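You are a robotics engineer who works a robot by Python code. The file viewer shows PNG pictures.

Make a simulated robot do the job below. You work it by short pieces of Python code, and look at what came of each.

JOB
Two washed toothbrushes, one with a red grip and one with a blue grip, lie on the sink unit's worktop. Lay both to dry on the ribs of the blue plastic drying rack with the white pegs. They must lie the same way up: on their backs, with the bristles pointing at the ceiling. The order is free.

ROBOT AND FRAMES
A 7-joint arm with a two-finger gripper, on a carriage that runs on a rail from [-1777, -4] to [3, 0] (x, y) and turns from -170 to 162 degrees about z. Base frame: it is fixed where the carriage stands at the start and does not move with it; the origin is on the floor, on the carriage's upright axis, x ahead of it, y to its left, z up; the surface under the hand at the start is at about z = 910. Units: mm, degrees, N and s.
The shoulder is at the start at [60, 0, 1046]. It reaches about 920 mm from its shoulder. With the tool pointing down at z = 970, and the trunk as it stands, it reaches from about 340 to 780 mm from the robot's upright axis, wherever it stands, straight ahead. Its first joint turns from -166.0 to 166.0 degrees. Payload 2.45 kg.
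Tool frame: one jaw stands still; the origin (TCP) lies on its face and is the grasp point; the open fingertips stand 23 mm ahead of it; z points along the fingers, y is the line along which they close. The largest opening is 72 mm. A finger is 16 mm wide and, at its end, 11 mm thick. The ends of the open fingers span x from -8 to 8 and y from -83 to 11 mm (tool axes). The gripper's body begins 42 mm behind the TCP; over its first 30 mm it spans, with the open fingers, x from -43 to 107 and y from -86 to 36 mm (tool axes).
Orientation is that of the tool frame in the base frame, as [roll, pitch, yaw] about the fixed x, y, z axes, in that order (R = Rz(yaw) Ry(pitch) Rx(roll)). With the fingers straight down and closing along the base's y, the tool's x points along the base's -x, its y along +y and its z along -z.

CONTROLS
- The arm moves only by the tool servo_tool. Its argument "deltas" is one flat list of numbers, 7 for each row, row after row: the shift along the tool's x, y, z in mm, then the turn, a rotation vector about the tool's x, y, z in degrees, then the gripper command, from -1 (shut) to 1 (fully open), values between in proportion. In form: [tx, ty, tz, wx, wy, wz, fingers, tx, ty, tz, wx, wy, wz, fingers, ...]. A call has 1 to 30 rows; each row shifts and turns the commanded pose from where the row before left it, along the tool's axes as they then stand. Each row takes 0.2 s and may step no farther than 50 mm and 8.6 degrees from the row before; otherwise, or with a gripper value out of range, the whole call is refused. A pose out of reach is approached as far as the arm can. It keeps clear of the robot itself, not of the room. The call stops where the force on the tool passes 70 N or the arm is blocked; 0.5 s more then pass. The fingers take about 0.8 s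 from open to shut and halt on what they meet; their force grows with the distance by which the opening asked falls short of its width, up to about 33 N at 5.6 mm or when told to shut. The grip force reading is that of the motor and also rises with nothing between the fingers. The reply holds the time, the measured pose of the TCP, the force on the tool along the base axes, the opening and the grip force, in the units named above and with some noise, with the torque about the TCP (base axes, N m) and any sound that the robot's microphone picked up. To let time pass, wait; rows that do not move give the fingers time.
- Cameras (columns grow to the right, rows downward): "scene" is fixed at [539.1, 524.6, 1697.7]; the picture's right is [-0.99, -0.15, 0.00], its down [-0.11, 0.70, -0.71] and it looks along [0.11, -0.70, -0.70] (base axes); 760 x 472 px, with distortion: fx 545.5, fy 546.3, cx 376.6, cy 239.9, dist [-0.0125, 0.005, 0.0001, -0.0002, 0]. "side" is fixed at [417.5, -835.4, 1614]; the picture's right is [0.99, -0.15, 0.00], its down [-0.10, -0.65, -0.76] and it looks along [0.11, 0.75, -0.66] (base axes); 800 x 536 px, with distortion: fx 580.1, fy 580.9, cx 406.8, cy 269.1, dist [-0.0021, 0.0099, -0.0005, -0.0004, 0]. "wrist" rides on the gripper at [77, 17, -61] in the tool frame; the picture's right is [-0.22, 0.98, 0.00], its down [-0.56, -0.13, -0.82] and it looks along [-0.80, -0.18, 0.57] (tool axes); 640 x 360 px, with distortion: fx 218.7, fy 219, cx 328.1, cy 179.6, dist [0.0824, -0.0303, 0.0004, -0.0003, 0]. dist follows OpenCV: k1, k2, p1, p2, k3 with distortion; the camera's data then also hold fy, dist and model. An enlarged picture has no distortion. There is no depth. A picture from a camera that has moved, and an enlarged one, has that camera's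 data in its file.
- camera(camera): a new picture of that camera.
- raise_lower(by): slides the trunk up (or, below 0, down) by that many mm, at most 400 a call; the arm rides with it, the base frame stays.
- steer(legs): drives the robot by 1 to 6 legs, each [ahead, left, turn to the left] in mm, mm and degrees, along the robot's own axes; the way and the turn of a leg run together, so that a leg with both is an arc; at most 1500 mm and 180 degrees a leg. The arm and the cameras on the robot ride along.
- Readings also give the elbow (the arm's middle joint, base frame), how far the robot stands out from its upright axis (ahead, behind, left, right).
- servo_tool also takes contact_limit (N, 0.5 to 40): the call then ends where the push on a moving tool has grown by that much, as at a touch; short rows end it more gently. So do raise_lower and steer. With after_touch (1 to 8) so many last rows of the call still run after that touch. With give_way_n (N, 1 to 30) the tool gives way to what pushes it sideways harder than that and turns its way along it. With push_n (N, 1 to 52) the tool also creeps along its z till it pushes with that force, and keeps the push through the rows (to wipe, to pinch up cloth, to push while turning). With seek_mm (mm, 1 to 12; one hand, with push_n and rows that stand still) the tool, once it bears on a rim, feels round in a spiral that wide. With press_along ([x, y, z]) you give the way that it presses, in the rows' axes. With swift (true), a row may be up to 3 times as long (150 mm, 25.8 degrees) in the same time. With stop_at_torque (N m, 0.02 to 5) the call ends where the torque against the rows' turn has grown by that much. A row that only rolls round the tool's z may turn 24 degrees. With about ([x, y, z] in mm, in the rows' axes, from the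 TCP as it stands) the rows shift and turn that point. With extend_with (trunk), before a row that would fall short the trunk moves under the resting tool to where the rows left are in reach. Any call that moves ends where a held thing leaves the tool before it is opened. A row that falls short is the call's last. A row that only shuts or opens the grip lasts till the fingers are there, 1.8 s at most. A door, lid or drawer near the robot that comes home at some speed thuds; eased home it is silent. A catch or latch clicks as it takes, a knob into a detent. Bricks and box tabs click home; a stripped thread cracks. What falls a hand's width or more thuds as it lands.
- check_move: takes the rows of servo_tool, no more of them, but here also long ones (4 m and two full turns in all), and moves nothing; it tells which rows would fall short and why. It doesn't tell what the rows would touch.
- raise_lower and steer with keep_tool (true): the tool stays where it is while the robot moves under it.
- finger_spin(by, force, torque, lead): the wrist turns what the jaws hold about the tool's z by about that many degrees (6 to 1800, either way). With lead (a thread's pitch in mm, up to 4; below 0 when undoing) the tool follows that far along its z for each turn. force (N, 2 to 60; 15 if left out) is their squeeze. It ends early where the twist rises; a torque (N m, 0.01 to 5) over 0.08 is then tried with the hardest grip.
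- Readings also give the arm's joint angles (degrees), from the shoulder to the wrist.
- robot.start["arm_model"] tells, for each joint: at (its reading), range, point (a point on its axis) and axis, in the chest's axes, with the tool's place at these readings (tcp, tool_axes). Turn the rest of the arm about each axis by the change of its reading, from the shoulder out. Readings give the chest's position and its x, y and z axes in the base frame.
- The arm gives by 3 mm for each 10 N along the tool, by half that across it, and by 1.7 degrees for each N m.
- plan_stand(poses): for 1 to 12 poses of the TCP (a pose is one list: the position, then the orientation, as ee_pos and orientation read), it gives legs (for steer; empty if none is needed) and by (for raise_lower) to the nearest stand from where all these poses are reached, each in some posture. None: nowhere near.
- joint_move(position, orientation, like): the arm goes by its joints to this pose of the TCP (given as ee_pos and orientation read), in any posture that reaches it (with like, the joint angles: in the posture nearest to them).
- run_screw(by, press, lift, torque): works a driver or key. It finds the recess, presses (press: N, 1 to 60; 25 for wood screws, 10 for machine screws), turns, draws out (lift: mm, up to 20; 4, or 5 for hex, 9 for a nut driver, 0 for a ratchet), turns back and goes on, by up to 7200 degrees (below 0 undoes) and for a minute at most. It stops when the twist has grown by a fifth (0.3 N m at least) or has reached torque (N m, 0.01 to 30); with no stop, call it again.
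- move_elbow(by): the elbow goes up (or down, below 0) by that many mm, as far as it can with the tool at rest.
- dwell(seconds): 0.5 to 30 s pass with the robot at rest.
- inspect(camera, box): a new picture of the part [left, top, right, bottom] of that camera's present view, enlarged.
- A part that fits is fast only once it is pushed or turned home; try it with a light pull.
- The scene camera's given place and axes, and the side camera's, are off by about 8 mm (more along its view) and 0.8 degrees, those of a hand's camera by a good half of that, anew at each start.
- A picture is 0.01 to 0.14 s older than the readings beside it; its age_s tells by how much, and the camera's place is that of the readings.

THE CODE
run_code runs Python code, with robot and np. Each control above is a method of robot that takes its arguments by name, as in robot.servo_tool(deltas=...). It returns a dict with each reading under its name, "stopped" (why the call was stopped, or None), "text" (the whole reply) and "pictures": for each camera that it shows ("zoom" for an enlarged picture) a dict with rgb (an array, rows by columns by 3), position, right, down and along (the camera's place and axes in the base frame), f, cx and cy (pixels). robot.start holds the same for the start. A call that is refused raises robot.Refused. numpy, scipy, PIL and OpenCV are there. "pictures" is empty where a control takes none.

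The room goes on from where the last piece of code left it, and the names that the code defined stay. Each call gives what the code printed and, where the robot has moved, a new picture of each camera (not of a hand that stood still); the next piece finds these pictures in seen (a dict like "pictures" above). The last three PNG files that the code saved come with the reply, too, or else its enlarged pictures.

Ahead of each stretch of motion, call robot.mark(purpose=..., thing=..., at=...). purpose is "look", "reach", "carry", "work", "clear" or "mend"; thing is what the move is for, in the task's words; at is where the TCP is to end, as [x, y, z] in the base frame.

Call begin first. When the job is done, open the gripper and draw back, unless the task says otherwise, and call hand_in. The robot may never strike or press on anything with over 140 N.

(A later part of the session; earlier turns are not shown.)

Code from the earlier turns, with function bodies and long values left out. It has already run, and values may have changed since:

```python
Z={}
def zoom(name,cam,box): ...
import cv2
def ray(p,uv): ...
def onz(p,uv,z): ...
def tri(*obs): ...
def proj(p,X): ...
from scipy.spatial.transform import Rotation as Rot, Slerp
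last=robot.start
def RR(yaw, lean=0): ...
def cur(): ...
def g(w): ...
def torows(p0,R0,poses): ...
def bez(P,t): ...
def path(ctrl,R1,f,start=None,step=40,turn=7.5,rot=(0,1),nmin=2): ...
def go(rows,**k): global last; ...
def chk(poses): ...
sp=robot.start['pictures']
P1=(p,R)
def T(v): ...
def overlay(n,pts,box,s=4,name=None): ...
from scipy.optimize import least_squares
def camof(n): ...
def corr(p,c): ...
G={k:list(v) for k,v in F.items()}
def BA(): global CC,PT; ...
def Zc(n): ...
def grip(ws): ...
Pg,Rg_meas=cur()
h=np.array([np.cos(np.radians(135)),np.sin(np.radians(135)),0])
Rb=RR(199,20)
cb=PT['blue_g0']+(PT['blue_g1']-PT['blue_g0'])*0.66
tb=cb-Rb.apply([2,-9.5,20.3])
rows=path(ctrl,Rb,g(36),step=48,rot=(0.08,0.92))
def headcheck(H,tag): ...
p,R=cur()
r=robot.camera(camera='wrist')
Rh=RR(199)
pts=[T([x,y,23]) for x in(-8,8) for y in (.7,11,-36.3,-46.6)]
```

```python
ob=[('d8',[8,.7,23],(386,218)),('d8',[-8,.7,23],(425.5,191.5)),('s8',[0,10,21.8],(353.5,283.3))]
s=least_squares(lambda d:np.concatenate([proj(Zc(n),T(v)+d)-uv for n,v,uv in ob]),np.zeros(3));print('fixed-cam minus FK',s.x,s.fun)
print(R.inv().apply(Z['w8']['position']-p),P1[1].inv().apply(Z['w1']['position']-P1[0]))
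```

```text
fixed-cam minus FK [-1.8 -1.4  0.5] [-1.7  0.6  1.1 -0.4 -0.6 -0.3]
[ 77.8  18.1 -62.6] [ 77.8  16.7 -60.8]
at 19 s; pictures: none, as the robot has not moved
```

```python
tb2=tb+Rh.apply([-1,1.6,0]);tb2[2]=935.5
robot.mark(purpose='reach',thing='toothbrush with the blue grip',at=tb2.tolist())
go(path([tb2-Rb.apply([0,0,25]),tb2],Rb,g(36),step=10),contact_limit=4)
zoom('w9','wrist',[170,0,470,230])
zoom('s9','scene',[175,365,315,445])
zoom('d9','side',[475,165,575,235])
```

```text
time: 21.9
ee_pos: [824.2, 154.0, 935.0]
orientation: [179.9, 20.2, -161.0]
contact_force: [0.4, -0.5, 0.5]
ft_torque: [0.02, 0.0, -0.01]
grip_width: 35.6
finger_force: 0.1
joint angles: [-5.2, 70.9, 21.5, 34.3, -38.0, 66.6, -20.2]
elbow: [449.0, 46.9, 1146.1]
joints allow a turn about the tool's z of: [200.0, -150.0]
trunk travel left (down, up): [-528.0, 62.0]
robot x, y, heading: [-1.3, -1.6, -0.1]
stands out: [856.0, 1988.0, 218.0, 218.0]
chest position: [-1.1, 0.5, 1045.7]
chest axes: [[1.0, 0.0, 0.0], [0.0, 1.0, 0.0], [0.0, 0.0, 1.0]]
w9 (358, 640, 3) {'position': array([729.7, 139.8, 965.1]), 'right': array([-0.1,  1. ,  0.1]), 'down': array([ 0.3, -0. ,  1. ]), 'along': array([ 1. ,  0.1, -0.3]), 'f': 351.9, 'cx': 331.8, 'cy': 277.7, 'age_s': 0.047}
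s9 (473, 760, 3) {'position': array([ 539.1,  524.6, 1697.7]), 'right': array([-1. , -0.2,  0. ]), 'down': array([-0.1,  0.7, -0.7]), 'along': array([ 0.1, -0.7, -0.7]), 'f': 2951.5, 'cx': 1093.6, 'cy': -657.8, 'age_s': 0.056}
d9 (538, 800, 3) {'position': array([ 417.5, -835.4, 1614. ]), 'right': array([ 1. , -0.2,  0. ]), 'down': array([-0.1, -0.6, -0.8]), 'along': array([ 0.1,  0.7, -0.7]), 'f': 4457.8, 'cx': -508.9, 'cy': 798.8, 'age_s': 0.038}
at 22 s; pictures: scene, wrist, side, w9.png, s9.png, d9.png
```

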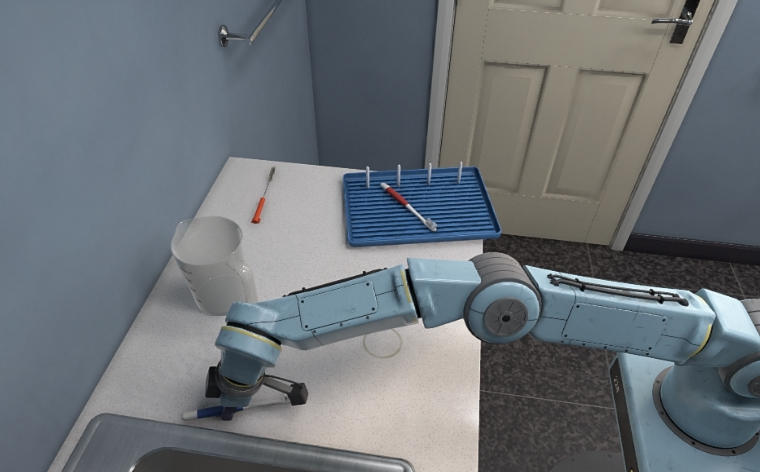

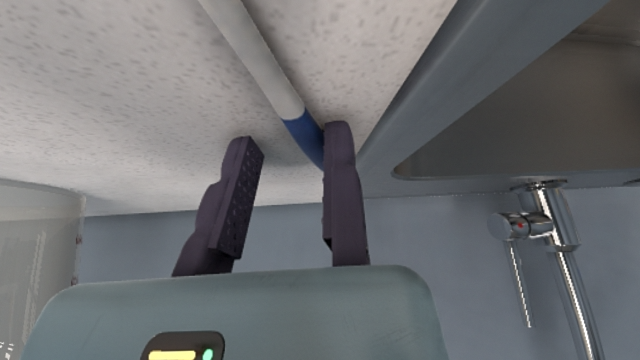

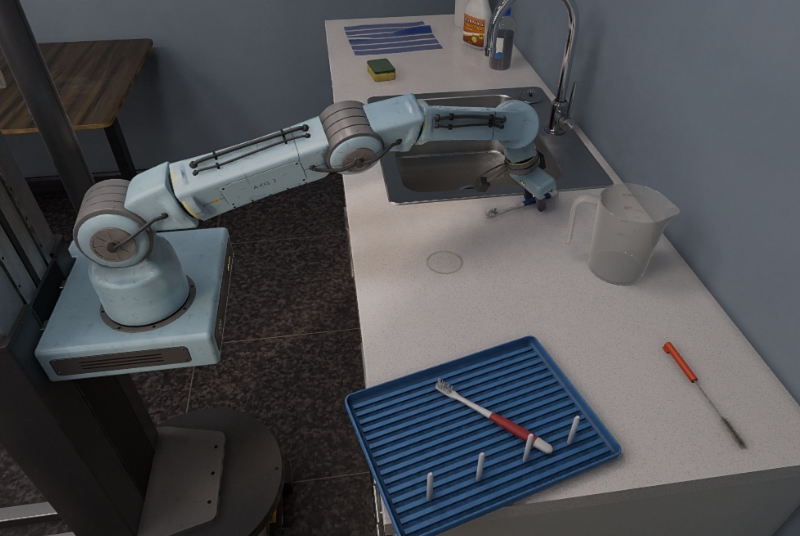

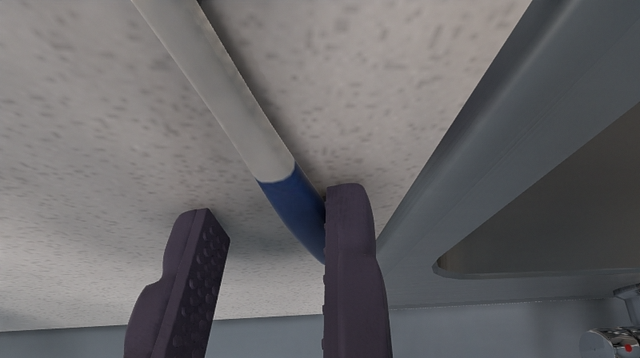

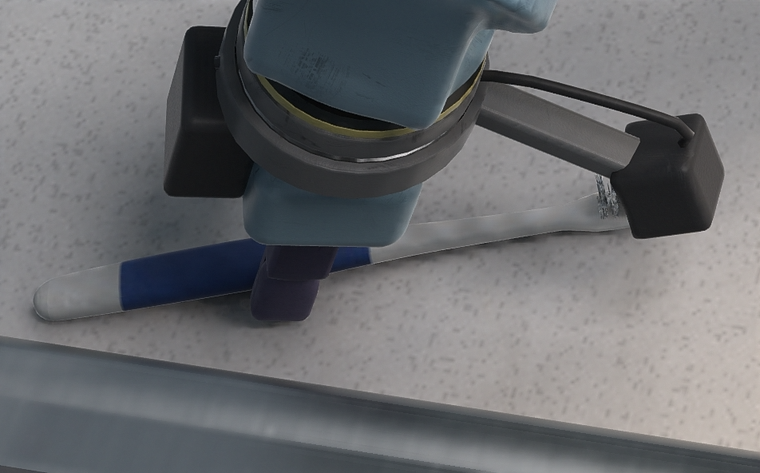

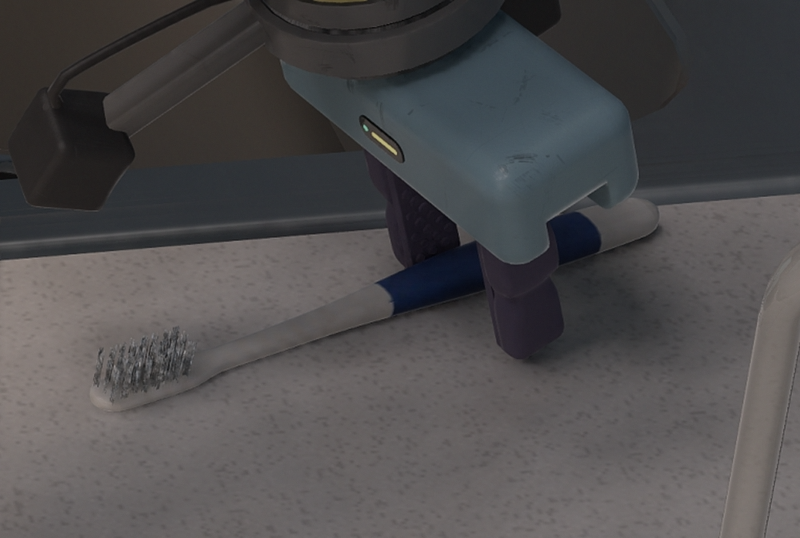

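```python
go(grip([26,18,10.5,10.5,10.5]))
zoom('w10','wrist',[170,0,470,230])
zoom('s10','scene',[175,365,315,445])
zoom('d10','side',[475,165,575,235])
Pg2,Rg2=cur()
Rp2=Rot.from_euler('z',135-199,degrees=True)*Rg2
cb2=(PT['peg2']+PT['peg3'])/2+61*h
tp2=cb2-Rp2.apply([1,-7,20.3]);tp2[2]=Pg2[2]+7.3;print(tp2)
ctrl=[Pg2+[-25,-8,130],(570,110,1060),tp2+[0,30,150],tp2+[0,0,24]]
for t in np.linspace(0,1,11): print(bez([Pg2]+ctrl,t))
rows=path(ctrl,Rp2,g(10.5),step=42,rot=(0.1,0.85));print(len(rows)//7,robot.check_move(deltas=rows)['text'])
```

```text
time: 23.7
ee_pos: [824.5, 155.2, 934.4]
orientation: [179.9, 20.2, -161.4]
contact_force: [-0.8, -0.2, -0.6]
mean force: [-0.09, 0.09, 0.0]
ft_torque: [0.0, -0.02, 0.01]
grip_width: 13.5
finger_force: 19.3
joint angles: [-5.3, 70.9, 21.3, 34.3, -38.0, 66.6, -19.8]
elbow: [453.4, 48.1, 1144.5]
joints allow a turn about the tool's z of: [200.0, -150.0]
trunk travel left (down, up): [-528.0, 62.0]
robot x, y, heading: [-1.3, -1.6, -0.1]
stands out: [855.0, 1988.0, 219.0, 219.0]
chest position: [-1.1, 0.5, 1045.7]
chest axes: [[1.0, 0.0, 0.0], [0.0, 1.0, 0.0], [0.0, 0.0, 1.0]]
w10 (358, 640, 3) {'position': array([730.7, 141.2, 965.4]), 'right': array([-0.1,  1. ,  0.1]), 'down': array([ 0.3, -0. ,  1. ]), 'along': array([ 1. ,  0.1, -0.3]), 'f': 351.9, 'cx': 331.8, 'cy': 277.7, 'age_s': 0.052}
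s10 (473, 760, 3) {'position': array([ 539.1,  524.6, 1697.7]), 'right': array([-1. , -0.2,  0. ]), 'down': array([-0.1,  0.7, -0.7]), 'along': array([ 0.1, -0.7, -0.7]), 'f': 2951.5, 'cx': 1093.6, 'cy': -657.8, 'age_s': 0.028}
d10 (538, 800, 3) {'position': array([ 417.5, -835.4, 1614. ]), 'right': array([ 1. , -0.2,  0. ]), 'down': array([-0.1, -0.6, -0.8]), 'along': array([ 0.1,  0.7, -0.7]), 'f': 4457.8, 'cx': -508.9, 'cy': 798.8, 'age_s': 0.043}
[ 559.8 -396.5  941.7]
[824.5 155.2 934.4]
[803.9 148.7 979. ]
[ 768.   130.7 1011. ]
[ 724.7   96.  1033.3]
[ 680.5   42.6 1047.7]
[ 640.1  -28.6 1055.3]
[ 606.9 -113.4 1056.2]
[ 582.8 -204.5 1049.7]
[ 567.9 -291.6 1034.3]
[ 561.2 -361.1 1007.4]
[ 559.8 -396.5  965.7]
20 every row is in reach
at 24 s; pictures: scene, wrist, side, w10.png, s10.png, d10.png
```

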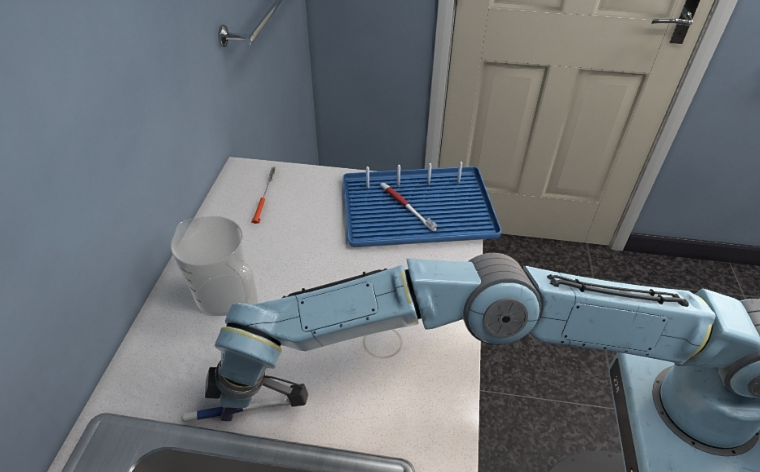

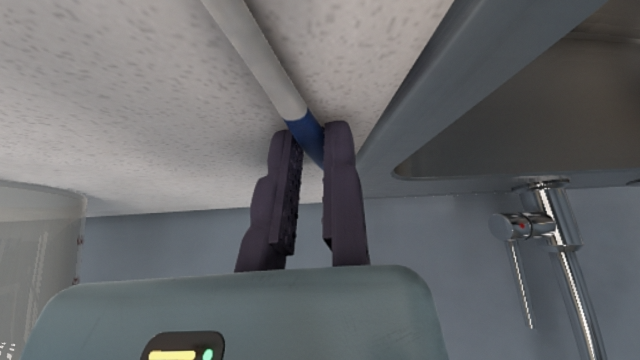

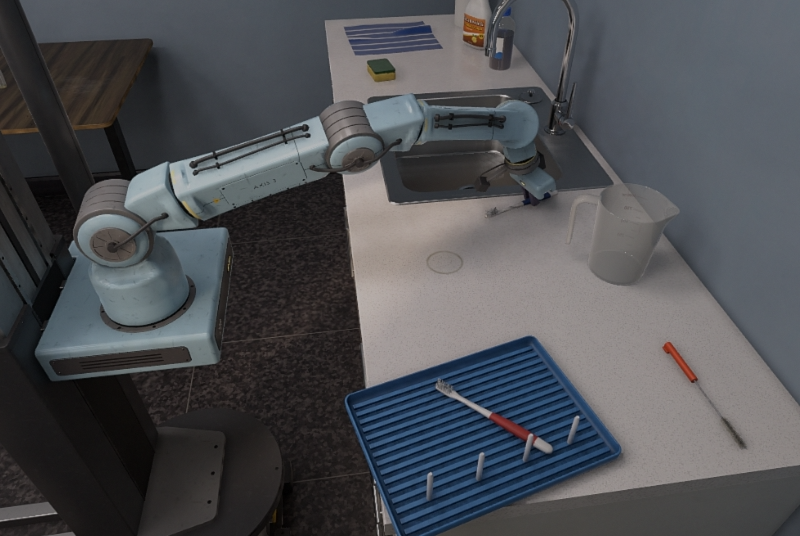

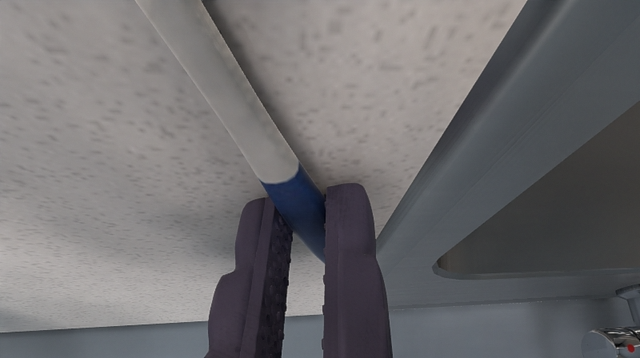

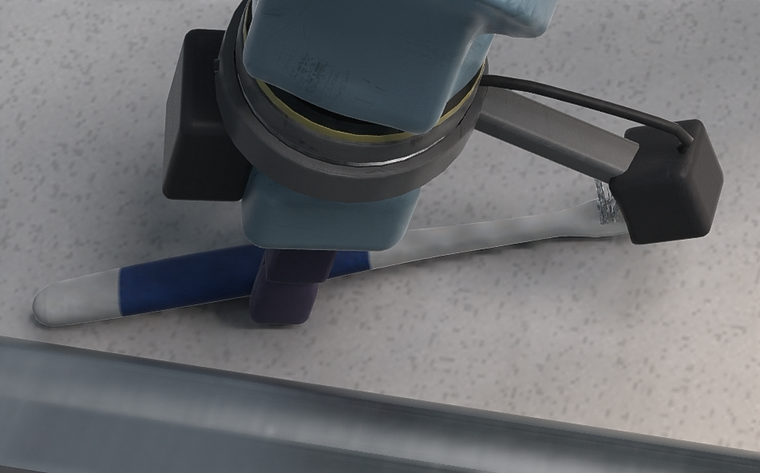

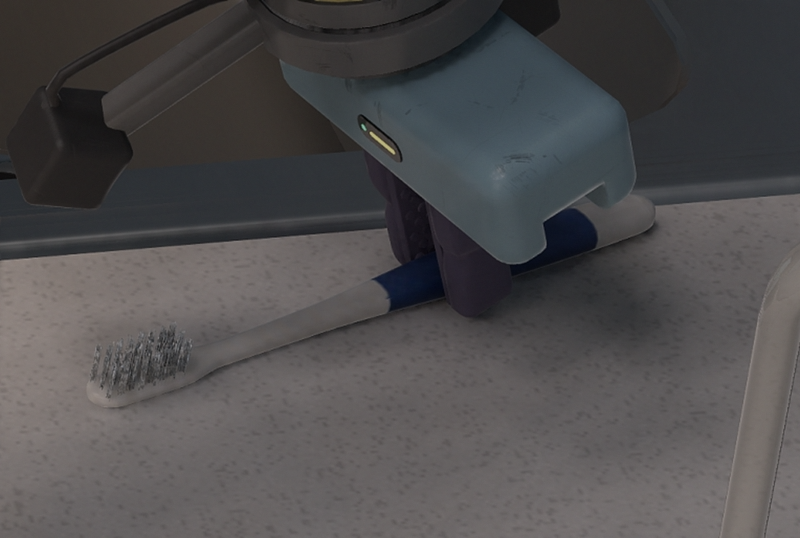

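```python
robot.mark(purpose='carry',thing='toothbrush with the blue grip',at=tp2.tolist())
go(rows)
zoom('w11','wrist',[170,0,470,230])
zoom('s11','scene',[370,160,500,250])
zoom('d11','side',[370,350,570,500])
```

```text
time: 25.4
ee_pos: [682.1, 41.5, 1049.1]
orientation: [-179.9, 20.2, 179.8]
contact_force: [0.3, 0.1, -0.6]
ft_torque: [0.02, -0.02, 0.0]
grip_width: 10.3
finger_force: 0.0
joint angles: [8.0, 36.3, 19.5, 86.1, -33.1, 47.2, 7.3]
elbow: [327.5, -26.4, 1351.2]
joints allow a turn about the tool's z of: [280.0, -190.0]
trunk travel left (down, up): [-529.0, 61.0]
robot x, y, heading: [-1.3, -1.6, -0.1]
stands out: [706.0, 1988.0, 218.0, 218.0]
chest position: [1.0, -0.7, 1045.1]
chest axes: [[1.0, 0.0, 0.0], [0.0, 1.0, 0.0], [0.0, 0.0, 1.0]]
stopped in row 7: the held thing left the tool; the commanded pose is now the measured one
w11 (358, 640, 3) {'position': array([ 588.7,   59.6, 1079.2]), 'right': array([0.2, 1. , 0.1]), 'down': array([ 0.2, -0.1,  1. ]), 'along': array([ 0.9, -0.2, -0.3]), 'f': 351.9, 'cx': 331.8, 'cy': 277.7, 'age_s': 0.024}
s11 (473, 760, 3) {'position': array([ 539.1,  524.6, 1697.7]), 'right': array([-1. , -0.2,  0. ]), 'down': array([-0.1,  0.7, -0.7]), 'along': array([ 0.1, -0.7, -0.7]), 'f': 2865.5, 'cx': 72.7, 'cy': 419.3, 'age_s': 0.033}
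d11 (538, 800, 3) {'position': array([ 417.5, -835.4, 1614. ]), 'right': array([ 1. , -0.2,  0. ]), 'down': array([-0.1, -0.6, -0.8]), 'along': array([ 0.1,  0.7, -0.7]), 'f': 2079.5, 'cx': 173.0, 'cy': -289.9, 'age_s': 0.048}
at 25 s; pictures: scene, wrist, side, w11.png, s11.png, d11.png
```

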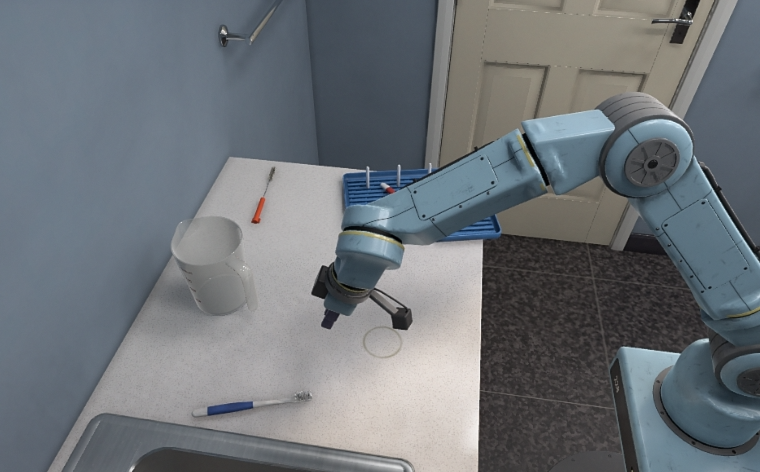

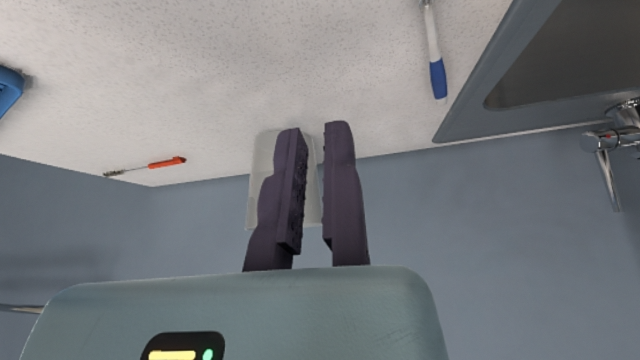

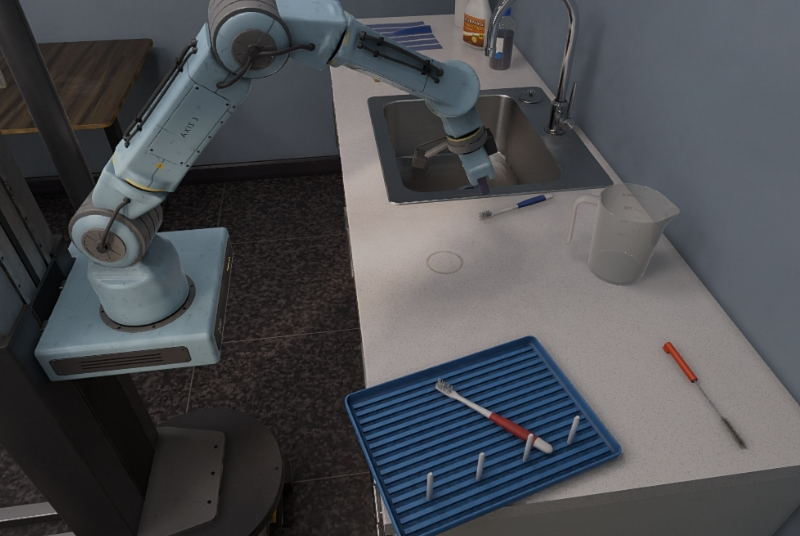

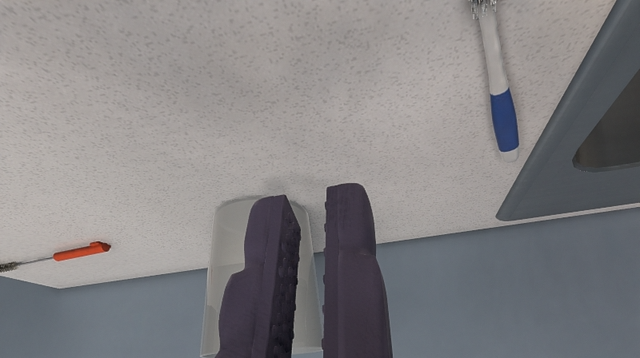

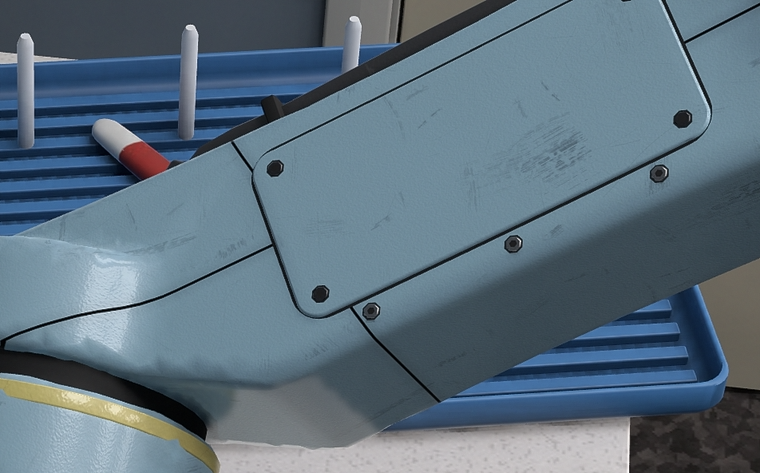

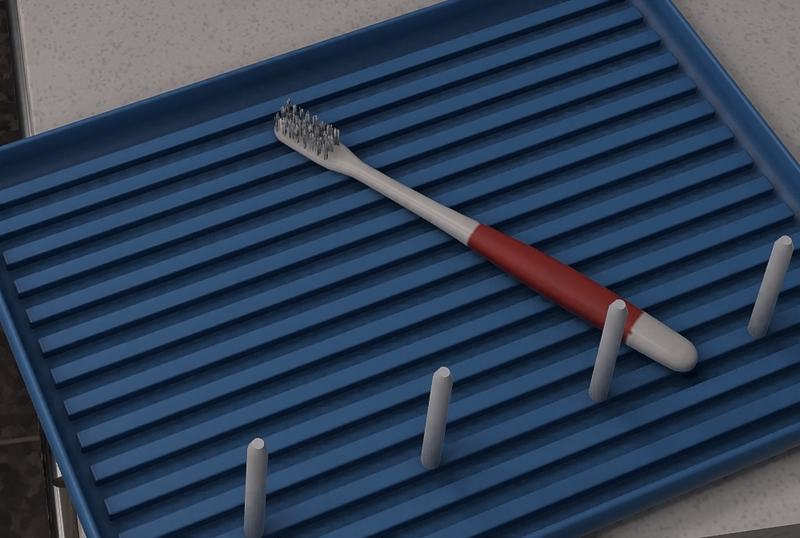

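```python
zoom('s12','scene',[185,365,325,445])
zoom('d12','side',[470,178,560,238])
zoom('w12','wrist',[370,0,500,110])
```

```text
s12 (473, 760, 3) {'position': array([ 539.1,  524.6, 1697.7]), 'right': array([-1. , -0.2,  0. ]), 'down': array([-0.1,  0.7, -0.7]), 'along': array([ 0.1, -0.7, -0.7]), 'f': 2951.5, 'cx': 1039.3, 'cy': -657.5, 'age_s': 0.033}
d12 (538, 800, 3) {'position': array([ 417.5, -835.4, 1614. ]), 'right': array([ 1. , -0.2,  0. ]), 'down': array([-0.1, -0.6, -0.8]), 'along': array([ 0.1,  0.7, -0.7]), 'f': 5152.8, 'cx': -561.3, 'cy': 810.6, 'age_s': 0.048}
w12 (358, 640, 3) {'position': array([ 588.7,   59.6, 1079.2]), 'right': array([0.2, 1. , 0.1]), 'down': array([ 0.2, -0.1,  1. ]), 'along': array([ 0.9, -0.2, -0.3]), 'f': 741.6, 'cx': -28.6, 'cy': 584.9, 'age_s': 0.024}
at 25 s; pictures: s12.png, d12.png, w12.png
```

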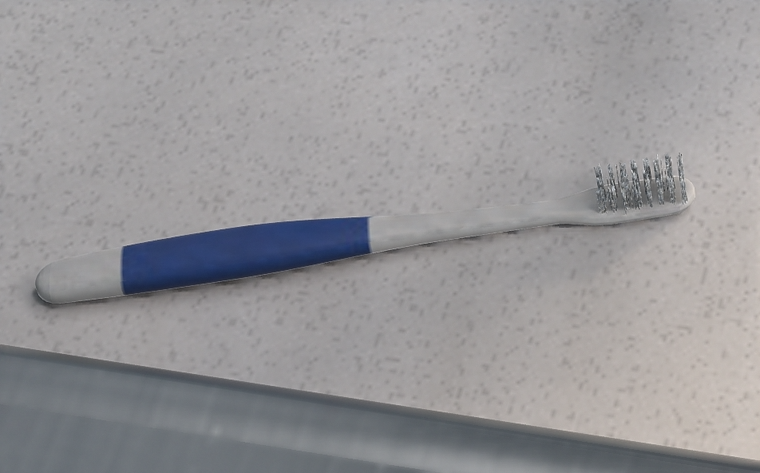

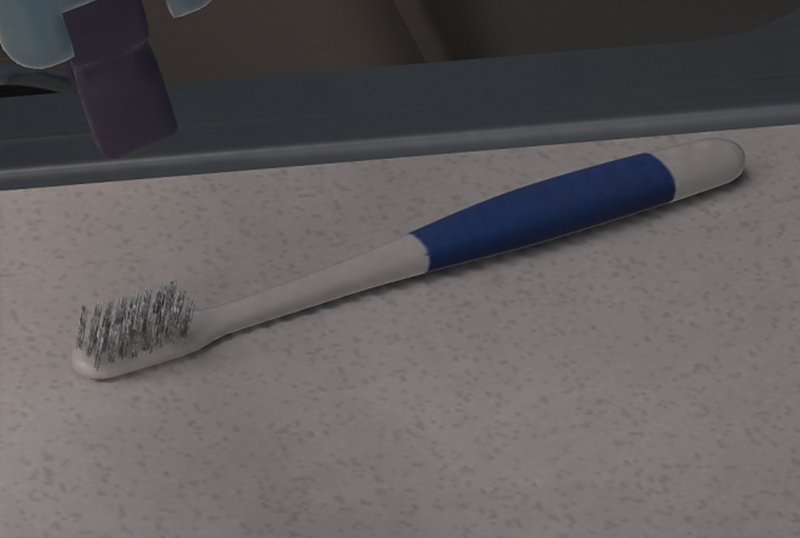

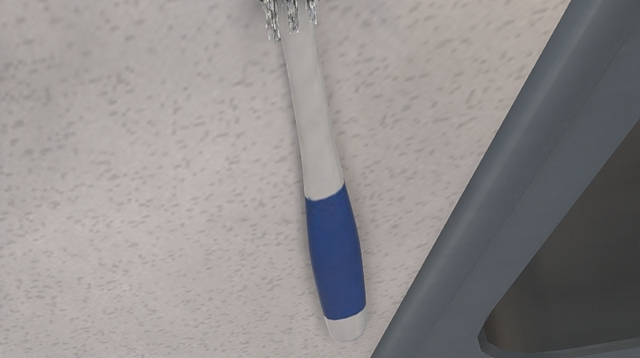

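```python
B={'tail':[('s12',(37,283)),('d12',(744,159))],'g0':[('s12',(122,261)),('d12',(664,166)),('w12',(346,318))],'g1':[('s12',(369,229)),('d12',(423,244)),('w12',(326,197))],'tip':[('s12',(695,192)),('d12',(73,361))]}
PB={}
for k,ob in B.items():
    PB[k],e=tri(*[(Zc(a),b) for a,b in ob]);print(k,PB[k],e)
def projN(q,X):
    d=X-q['position'];z=d@q['along']
    return np.stack([q['f']*(d@q['right'])/z+q['cx'],q['f']*(d@q['down'])/z+q['cy']],-1).astype(np.float32)
def ortho(n,c,ax,ay,z,lx,ly,res=0.25):
    a,b=np.meshgrid(np.arange(-lx,lx,res),np.arange(-ly,ly,res))
    X=c+a[...,None]*ax+b[...,None]*ay;X[...,2]=z
    m=projN(Zc(n),X);im=cv2.cvtColor(Z[n]['rgb'],cv2.COLOR_RGB2GRAY).astype(np.float32)
    o=cv2.remap(im,m[...,0],m[...,1],cv2.INTER_LINEAR,borderMode=cv2.BORDER_REPLICATE)
    return cv2.GaussianBlur(o,(0,0),1.5)-cv2.GaussianBlur(o,(0,0),8)
def sweep(n1,n2,c,yaw):
    M=RR(yaw).as_matrix()
    for z in np.arange(904,917,2):
        A=ortho(n1,np.array(c,float),M[:,0],M[:,1],z,22,30);Bm=ortho(n2,np.array(c,float),M[:,0],M[:,1],z,16,24)
        s=cv2.matchTemplate(A,Bm,cv2.TM_CCOEFF_NORMED);_,mx,_,l=cv2.minMaxLoc(s);print(n1,n2,z,round(mx,2),(np.array(l)-24)*.25)
sweep('w1','w2',Pg+RR(81.6).apply([18,-55,0]),81.6)
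sweep('w8','w9',Pg2+RR(199).apply([12,-55,0]),199)
print(tri((Zc('w1'),(259,87)),(Zc('w2'),(274,155))),tri((Zc('w8'),(285,95)),(Zc('w9'),(278,181))))
for n,(pp,Rr),uv in (('w3',(Pg,Rg_meas),[(257,152),(299,142)]),('w10',(Pg2,Rg2),[(261,179),(300,163)])):
    q=Zc(n);print(n,'cam in tool',Rr.inv().apply(q['position']-pp),[Rr.inv().apply(onz(q,u,915.5)-pp) for u in uv])
```

```text
tail [885.  161.7 913.9] [0.1 0.1]
g0 [861.1 154.8 919.1] [0.7 0.7 1.1]
g1 [795.  133.3 917.5] [0.6 0.8 0.9]
tip [704.7 104.5 913. ] [0.2 0.2]
w1 w2 904 0.32 [1.  0.8]
w1 w2 906 0.28 [0.5 0.2]
w1 w2 908 0.28 [-0.2 -0.2]
w1 w2 910 0.25 [-0.8 -0.8]
w1 w2 912 0.21 [-1.2 -1.5]
w1 w2 914 0.17 [-1.5 -2. ]
w1 w2 916 0.14 [-2.  -2.8]
w8 w9 904 0.83 [0.5 2. ]
w8 w9 906 0.92 [-0.5  0.8]
w8 w9 908 0.82 [-1.5 -0.5]
w8 w9 910 0.37 [-2.5 -2. ]
w8 w9 912 0.2 [-4.  -3.5]
w8 w9 914 0.14 [-5. -6.]
w8 w9 916 0.12 [-1.5 -2.8]
(array([639.8, -99.9, 916.3]), array([0., 0.])) (array([815.3, 142.1, 914. ]), array([0.1, 0.1]))
w3 cam in tool [ 73.6  17.  -54. ] [array([ 26.3, -12.8,  18.9]), array([26.7, -2.1, 19. ])]
w10 cam in tool [ 72.7  17.6 -55.7] [array([ 21.4, -12.1,  12.3]), array([24.6, -1.2, 11.1])]
at 25 s; pictures: none, as the robot has not moved
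```

```python
d=PB['tip']-PB['tail'];yb=np.degrees(np.arctan2(d[1],d[0]))%360;print(yb)
Rb=RR(yb+0.2,14);Rh=RR(yb+0.2)
cb=PB['g0']+(PB['g1']-PB['g0'])*0.68;cb[2]=913
tb=cb-Rb.apply([1,-10.2,19.5]);hb=tb-Rb.apply([0,0,32]);print(cb,tb,hb,tb+Rb.apply([8,0,23]))
p,R=cur()
rows=path([(745,140,1035),hb],Rb,g(36),step=35,rot=(0,0.9))
ck=robot.check_move(deltas=rows+[0,0,34,0,0,0,0])['text'];print(ck)
if 'every row' in ck:
    robot.mark(purpose='mend',thing='toothbrush with the blue grip',at=tb.tolist())
    go(rows)
    zoom('w13','wrist',[170,0,470,170])
```

```text
197.62318949732833
[816.2 140.2 913. ] [809.5 148.8 932.2] [802.1 146.4 963.2] [807.4 148.1 907.9]
every row is in reach
time: 27.5
ee_pos: [801.6, 148.3, 964.8]
orientation: [179.9, 13.9, -162.1]
contact_force: [-1.0, 0.2, 0.4]
ft_torque: [-0.02, -0.01, 0.0]
grip_width: 35.7
finger_force: 0.0
joint angles: [-5.2, 67.4, 20.5, 35.9, -40.4, 76.5, -22.2]
elbow: [446.0, 49.4, 1170.9]
joints allow a turn about the tool's z of: [210.0, -150.0]
trunk travel left (down, up): [-529.0, 61.0]
robot x, y, heading: [-1.3, -1.6, -0.1]
stands out: [836.0, 1988.0, 218.0, 218.0]
chest position: [0.9, -0.7, 1045.1]
chest axes: [[1.0, 0.0, 0.0001], [0.0, 1.0, 0.0], [-0.0001, 0.0, 1.0]]
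w13 (358, 640, 3) {'position': array([ 708.4,  135.2, 1005.5]), 'right': array([-0.1,  1. ,  0.1]), 'down': array([ 0.4, -0. ,  0.9]), 'along': array([ 0.9,  0.1, -0.4]), 'f': 479.8, 'cx': 336.1, 'cy': 378.7, 'age_s': 0.05}
at 27 s; pictures: scene, wrist, side, w13.png
```

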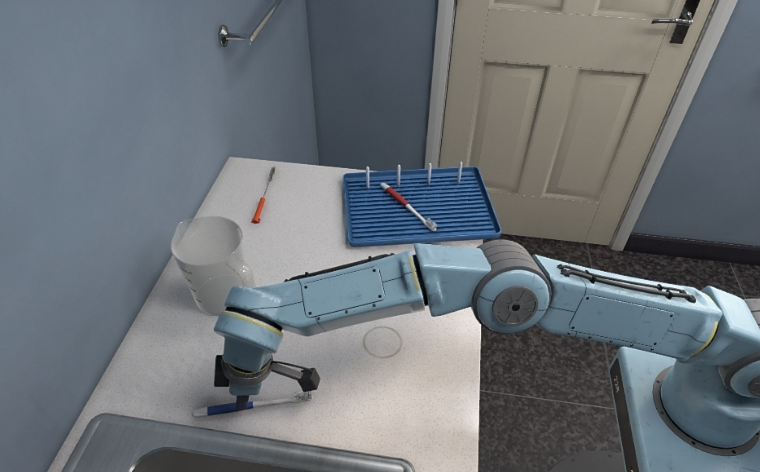

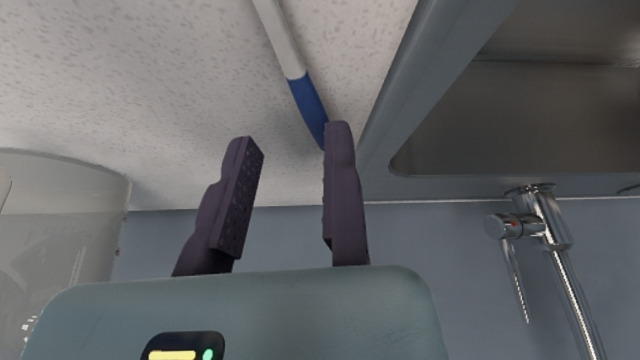

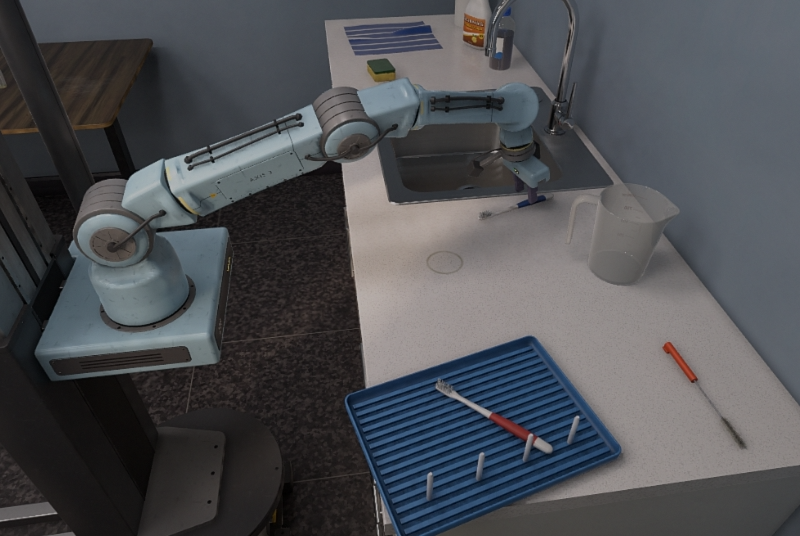

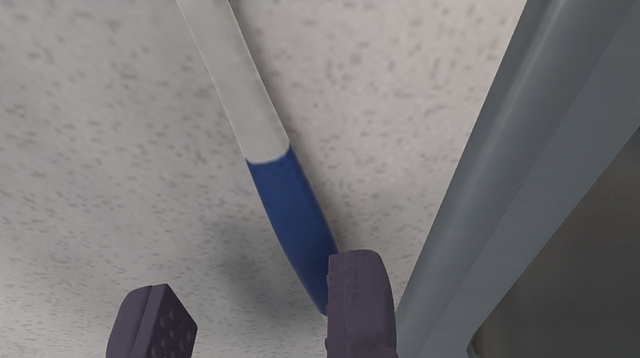

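```python
p,R=cur()
print(R.inv().apply(Z['w13']['position']-p))
for z in (912,914):
  print(z,[Rh.inv().apply(onz(Zc('w13'),uv,z)-cb) for uv in [(246,160),(290,143),(279,243),(331,232),(177,1),(229,1),(320,309)]])
```

```text
[ 80.2  16.3 -61.8]
912 [array([17.5, -6. ,  1. ]), array([19.5,  5.4,  1. ]), array([-14.4,  -8.7,   1. ]), array([-13.7,   7.3,   1. ]), array([52.2, -4.1,  1. ]), array([50.1,  4.3,  1. ]), array([-56.5,  -6.8,   1. ])]
914 [array([19.3, -5.2, -1. ]), array([21.3,  5.9, -1. ]), array([-11.8,  -7.9,  -1. ]), array([-11.1,   7.8,  -1. ]), array([53.2, -3.3, -1. ]), array([51.2,  4.9, -1. ]), array([-53.,  -6.,  -1.])]
at 27 s; pictures: none, as the robot has not moved
```

```python
tb2=tb+Rh.apply([-3,-0.4,0])
poses=[]
for k,dz in enumerate((28,23,18,13,9,6,4,2.8,1.8,1,0.2,-0.6,-1.4,-2.2,-3)):
    q=tb2+[0,0,dz];w=max(0,(dz-4)/28.6);q[:2]=tb2[:2]*(1-w)+p[:2]*w
    poses.append((q,Rb,g(36)))
rows=torows(p,R,poses);ck=robot.check_move(deltas=rows)['text'];print(ck)
if 'every row' in ck:
    robot.mark(purpose='mend',thing='toothbrush with the blue grip',at=tb2.tolist())
    go(rows,contact_limit=2.5)
    zoom('w14','wrist',[170,0,470,230])
    zoom('s14','scene',[185,365,325,445])
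    zoom('d14','side',[470,178,560,238])
```

```text
every row is in reach
time: 30.4
ee_pos: [812.8, 148.3, 934.7]
orientation: [179.9, 13.9, -162.1]
contact_force: [-0.5, -0.3, 0.1]
ft_torque: [-0.02, 0.01, -0.01]
grip_width: 35.7
finger_force: 0.0
joint angles: [-6.4, 72.8, 19.9, 28.8, -40.6, 78.0, -24.2]
elbow: [453.4, 56.4, 1130.3]
joints allow a turn about the tool's z of: [210.0, -150.0]
trunk travel left (down, up): [-529.0, 61.0]
robot x, y, heading: [-1.3, -1.6, -0.1]
stands out: [847.0, 1988.0, 218.0, 218.0]
chest position: [1.0, -0.7, 1045.1]
chest axes: [[1.0, 0.0, 0.0], [0.0, 1.0, 0.0], [0.0, 0.0, 1.0]]
stopped in row 12: the force on the tool changed by as much as was asked; the commanded pose now lies on the row's line, as far along as the tool got
w14 (358, 640, 3) {'position': array([720.9, 137.5, 974.1]), 'right': array([-0.1,  1. ,  0.1]), 'down': array([ 0.4, -0. ,  0.9]), 'along': array([ 0.9,  0.1, -0.4]), 'f': 351.9, 'cx': 331.8, 'cy': 277.7, 'age_s': 0.038}
s14 (473, 760, 3) {'position': array([ 539.1,  524.6, 1697.7]), 'right': array([-1. , -0.2,  0. ]), 'down': array([-0.1,  0.7, -0.7]), 'along': array([ 0.1, -0.7, -0.7]), 'f': 2951.5, 'cx': 1039.3, 'cy': -657.5, 'age_s': 0.048}
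d14 (538, 800, 3) {'position': array([ 417.5, -835.4, 1614. ]), 'right': array([ 1. , -0.2,  0. ]), 'down': array([-0.1, -0.6, -0.8]), 'along': array([ 0.1,  0.7, -0.7]), 'f': 5152.8, 'cx': -561.3, 'cy': 810.6, 'age_s': 0.03}
at 30 s; pictures: scene, wrist, side, w14.png, s14.png, d14.png
```

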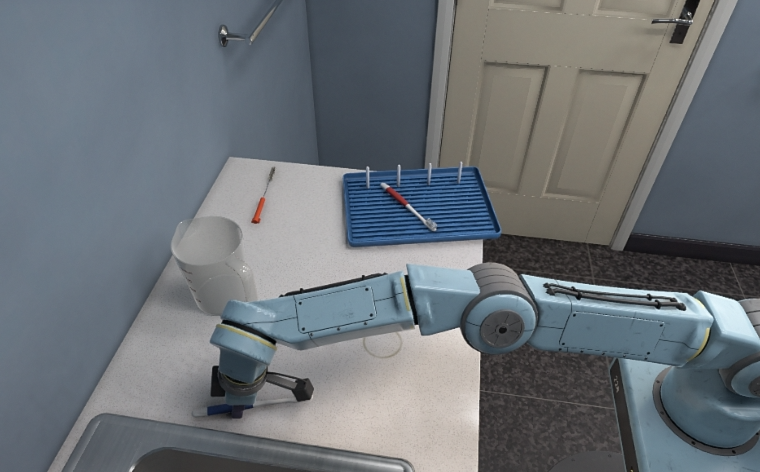

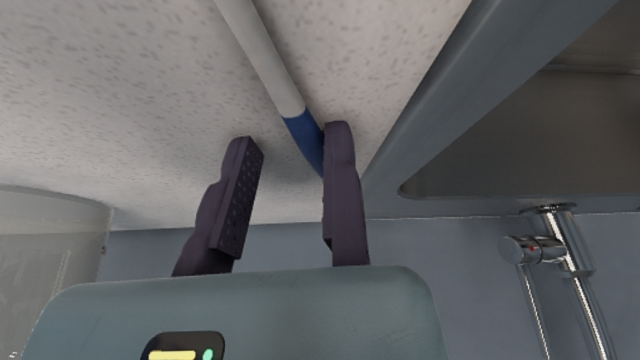

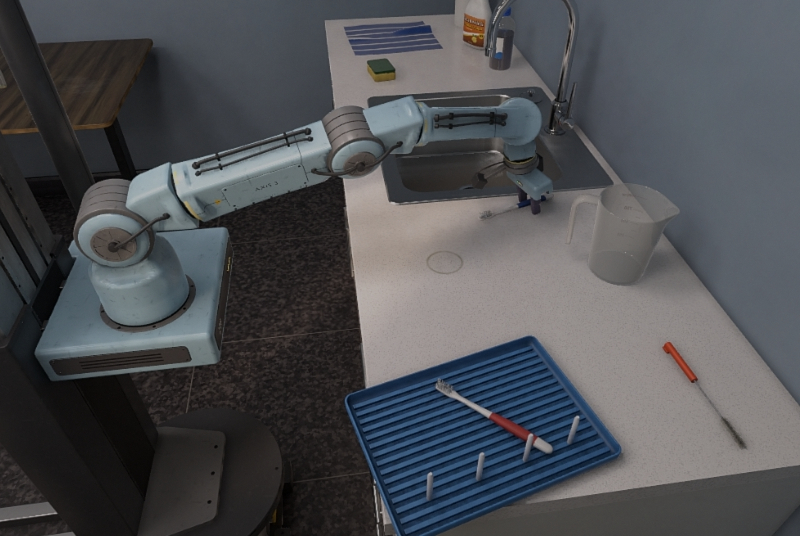

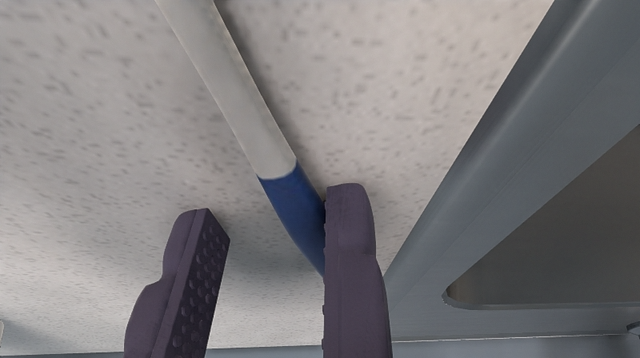

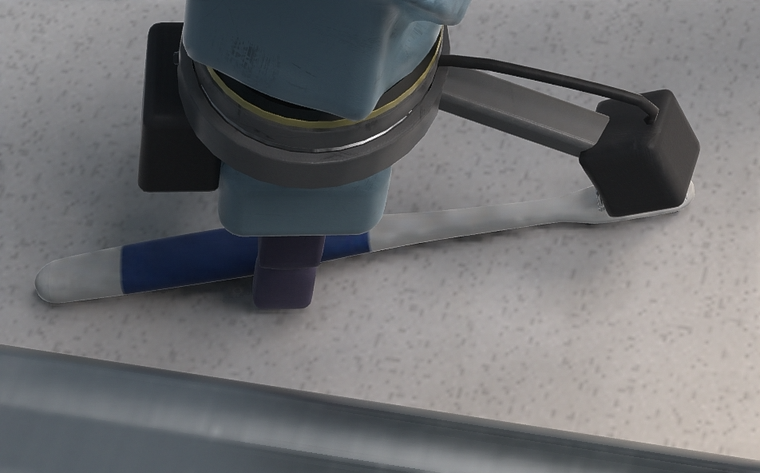

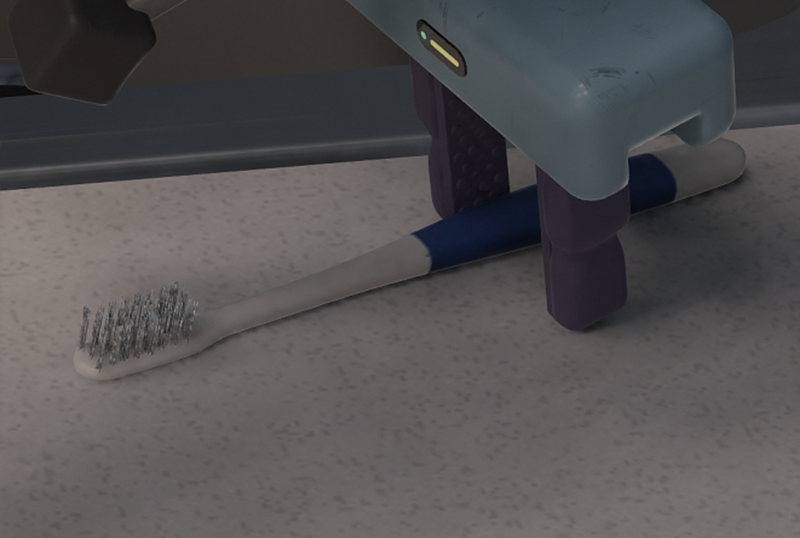

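```python
p,R=cur()
ax=-Rh.apply([1,0,0]);ay=Rh.apply([0,1,0])
def prof(n):
    q=Zc(n);im=Z[n]['rgb'].astype(np.float32);m=(im[...,2]-im[...,0])/(im.sum(-1)+1);out=[]
    for s in range(4,68,4):
        c=PB['g1']+ax*s;c[2]=915
        v=c-q['position'];w=np.cross(v,ax);w/=np.linalg.norm(w);w*=np.sign(w[2])
        t=np.arange(-14,14,.05);uv=projN(q,c+t[:,None]*w)
        val=cv2.remap(m,uv[None,:,0],uv[None,:,1],cv2.INTER_LINEAR)[0]
        k=t[val>0.5*(np.percentile(val,85)+np.percentile(val,15))];out.append((s,k.max()-k.min(),(k.max()+k.min())/2))
    print(n,'w',round(w@ay,2),round(w[2],2));print(np.array(out).T)
prof('s12');prof('d12')
g1w=onz(Zc('w14'),(279,178),917.5)
qc=Z['w14'];Mc=np.array([qc['right'],qc['down'],qc['along']]).T
print('g1 wrist',g1w,'pad corners from g1',[(T([x,0,23])-g1w)@ax for x in (8,-8)],[T([x,0,23])[2] for x in (8,-8)])
for sh,L in ((6,14),(6,15),(7,15.5)):
    R2=RR(yb+.2,L);t2=T([8,0,23])+ax*sh+[0,0,-.5]-R2.apply([8,0,23]);print(sh,L,t2);chk([(t2,R2)])
```

```text
s12 w -0.87 0.5
[[ 4.   8.  12.  16.  20.  24.  28.  32.  36.  40.  44.  48.  52.  56.
  60.  64. ]
 [10.5 11.1 11.7 12.2 12.7 13.1 13.4 13.6 13.8 13.9 13.8 13.6 13.6 13.4
  13.4 13.2]
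 [ 0.2  0.3  0.3  0.4  0.5  0.5  0.5  0.5  0.4  0.4  0.4  0.3  0.3  0.2
   0.2  0.1]]
d12 w 0.66 0.76
[[ 4.   8.  12.  16.  20.  24.  28.  32.  36.  40.  44.  48.  52.  56.
  60.  64. ]
 [10.2 10.9 11.3 11.8 12.2 12.6 12.7 13.  13.4 13.3 13.3 13.2 13.  13.
  12.9 12.7]
 [ 0.3  0.4  0.6  0.7  0.8  0.9  1.   1.   0.9  1.   1.   1.   1.1  1.
   1.   0.9]]
g1 wrist [795.5 136.6 917.5] pad corners from g1 [np.float64(17.796406829664715), np.float64(33.3278565783593)] [np.float64(910.4517305890472), np.float64(914.2953792686834)]
6 14 [818.5 150.2 934.2]
every row is in reach
6 15 [818.1 150.  934.2]
every row is in reach
7 15.5 [818.8 150.3 934.3]
every row is in reach
at 30 s; pictures: scene, wrist, side
```

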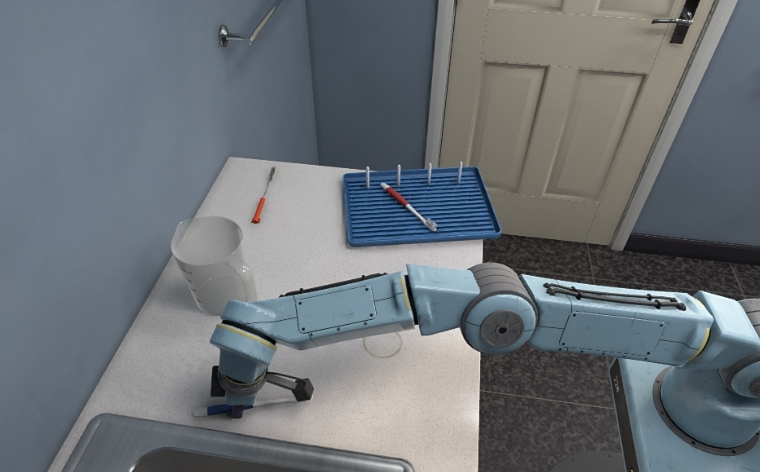

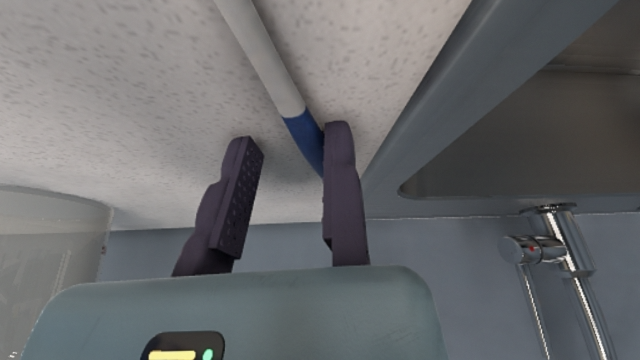

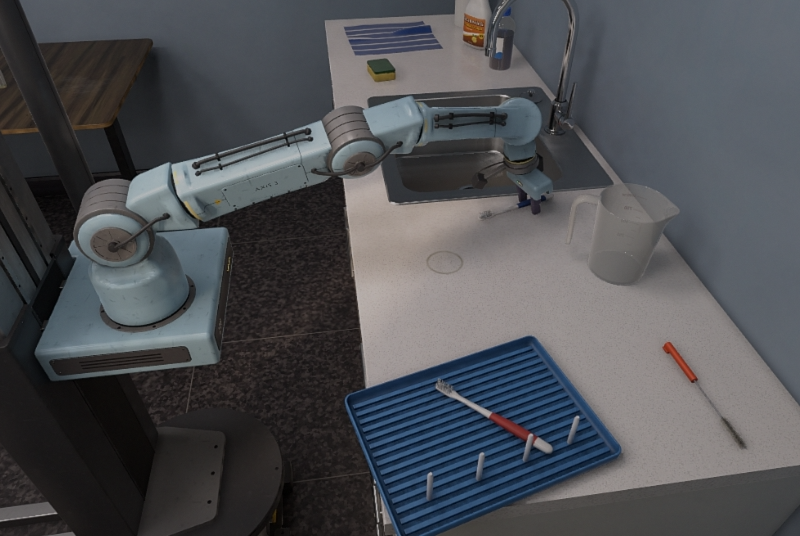

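```python
am=robot.start['arm_model'];pt=np.array(am['point']);a4=np.array(am['axis'][3])
dq=lambda q:np.linalg.norm(pt[3]+Rot.from_rotvec(a4*(q-am['at'][3]),degrees=True).apply(pt[5]-pt[3])-pt[1])
print([(q,round(dq(q),1)) for q in (10,15,20,25,28.8,34.3)])
R2=RR(yb+.2,17.3);t2=T([8,0,23])+ax*15+ay*0.8+[0,0,-.5]-R2.apply([8,0,23])
sh=np.array(last['chest position'])+[60,0,0]
print(np.linalg.norm(T([0,0,-181.6])-sh),np.linalg.norm(t2+R2.apply([0,0,-181.6])-sh),t2)
robot.mark(purpose='mend',thing='toothbrush with the blue grip',at=t2.tolist())
rows=path([t2],R2,g(28),step=6)
go(rows+grip([22,17,11,11,11,11]))
zoom('w15','wrist',[230,60,400,200])
zoom('s15','scene',[185,365,325,445])
zoom('d15','side',[470,178,560,238])
```

```text
[(10, np.float64(734.0)), (15, np.float64(733.9)), (20, np.float64(732.4)), (25, np.float64(729.5)), (28.8, np.float64(726.4)), (34.3, np.float64(720.6))]
726.1465961913291 728.851537992599 [825.5 153.2 934.3]
time: 33.4
ee_pos: [825.0, 153.6, 933.9]
orientation: [-179.9, 17.4, -162.2]
contact_force: [1.3, 1.1, 2.7]
mean force: [0.69, 0.38, 2.56]
ft_torque: [-0.01, 0.01, 0.0]
grip_width: 14.3
finger_force: 21.4
joint angles: [-7.0, 74.5, 20.2, 25.4, -40.2, 75.7, -23.7]
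elbow: [459.0, 60.5, 1119.5]
joints allow a turn about the tool's z of: [200.0, -150.0]
trunk travel left (down, up): [-529.0, 61.0]
robot x, y, heading: [-1.3, -1.6, -0.1]
stands out: [857.0, 1988.0, 219.0, 219.0]
chest position: [0.9, -0.7, 1045.1]
chest axes: [[1.0, 0.0, 0.0001], [0.0, 1.0, 0.0], [-0.0001, 0.0, 1.0]]
w15 (358, 640, 3) {'position': array([732.3, 142.7, 969.2]), 'right': array([-0.1,  1. ,  0.1]), 'down': array([ 0.3, -0. ,  0.9]), 'along': array([ 0.9,  0.1, -0.3]), 'f': 570.2, 'cx': 352.8, 'cy': 305.1, 'age_s': 0.051}
s15 (473, 760, 3) {'position': array([ 539.1,  524.6, 1697.7]), 'right': array([-1. , -0.2,  0. ]), 'down': array([-0.1,  0.7, -0.7]), 'along': array([ 0.1, -0.7, -0.7]), 'f': 2951.5, 'cx': 1039.3, 'cy': -657.5, 'age_s': 0.027}
d15 (538, 800, 3) {'position': array([ 417.5, -835.4, 1614. ]), 'right': array([ 1. , -0.2,  0. ]), 'down': array([-0.1, -0.6, -0.8]), 'along': array([ 0.1,  0.7, -0.7]), 'f': 5152.8, 'cx': -561.3, 'cy': 810.6, 'age_s': 0.042}
at 33 s; pictures: scene, wrist, side, w15.png, s15.png, d15.png
```

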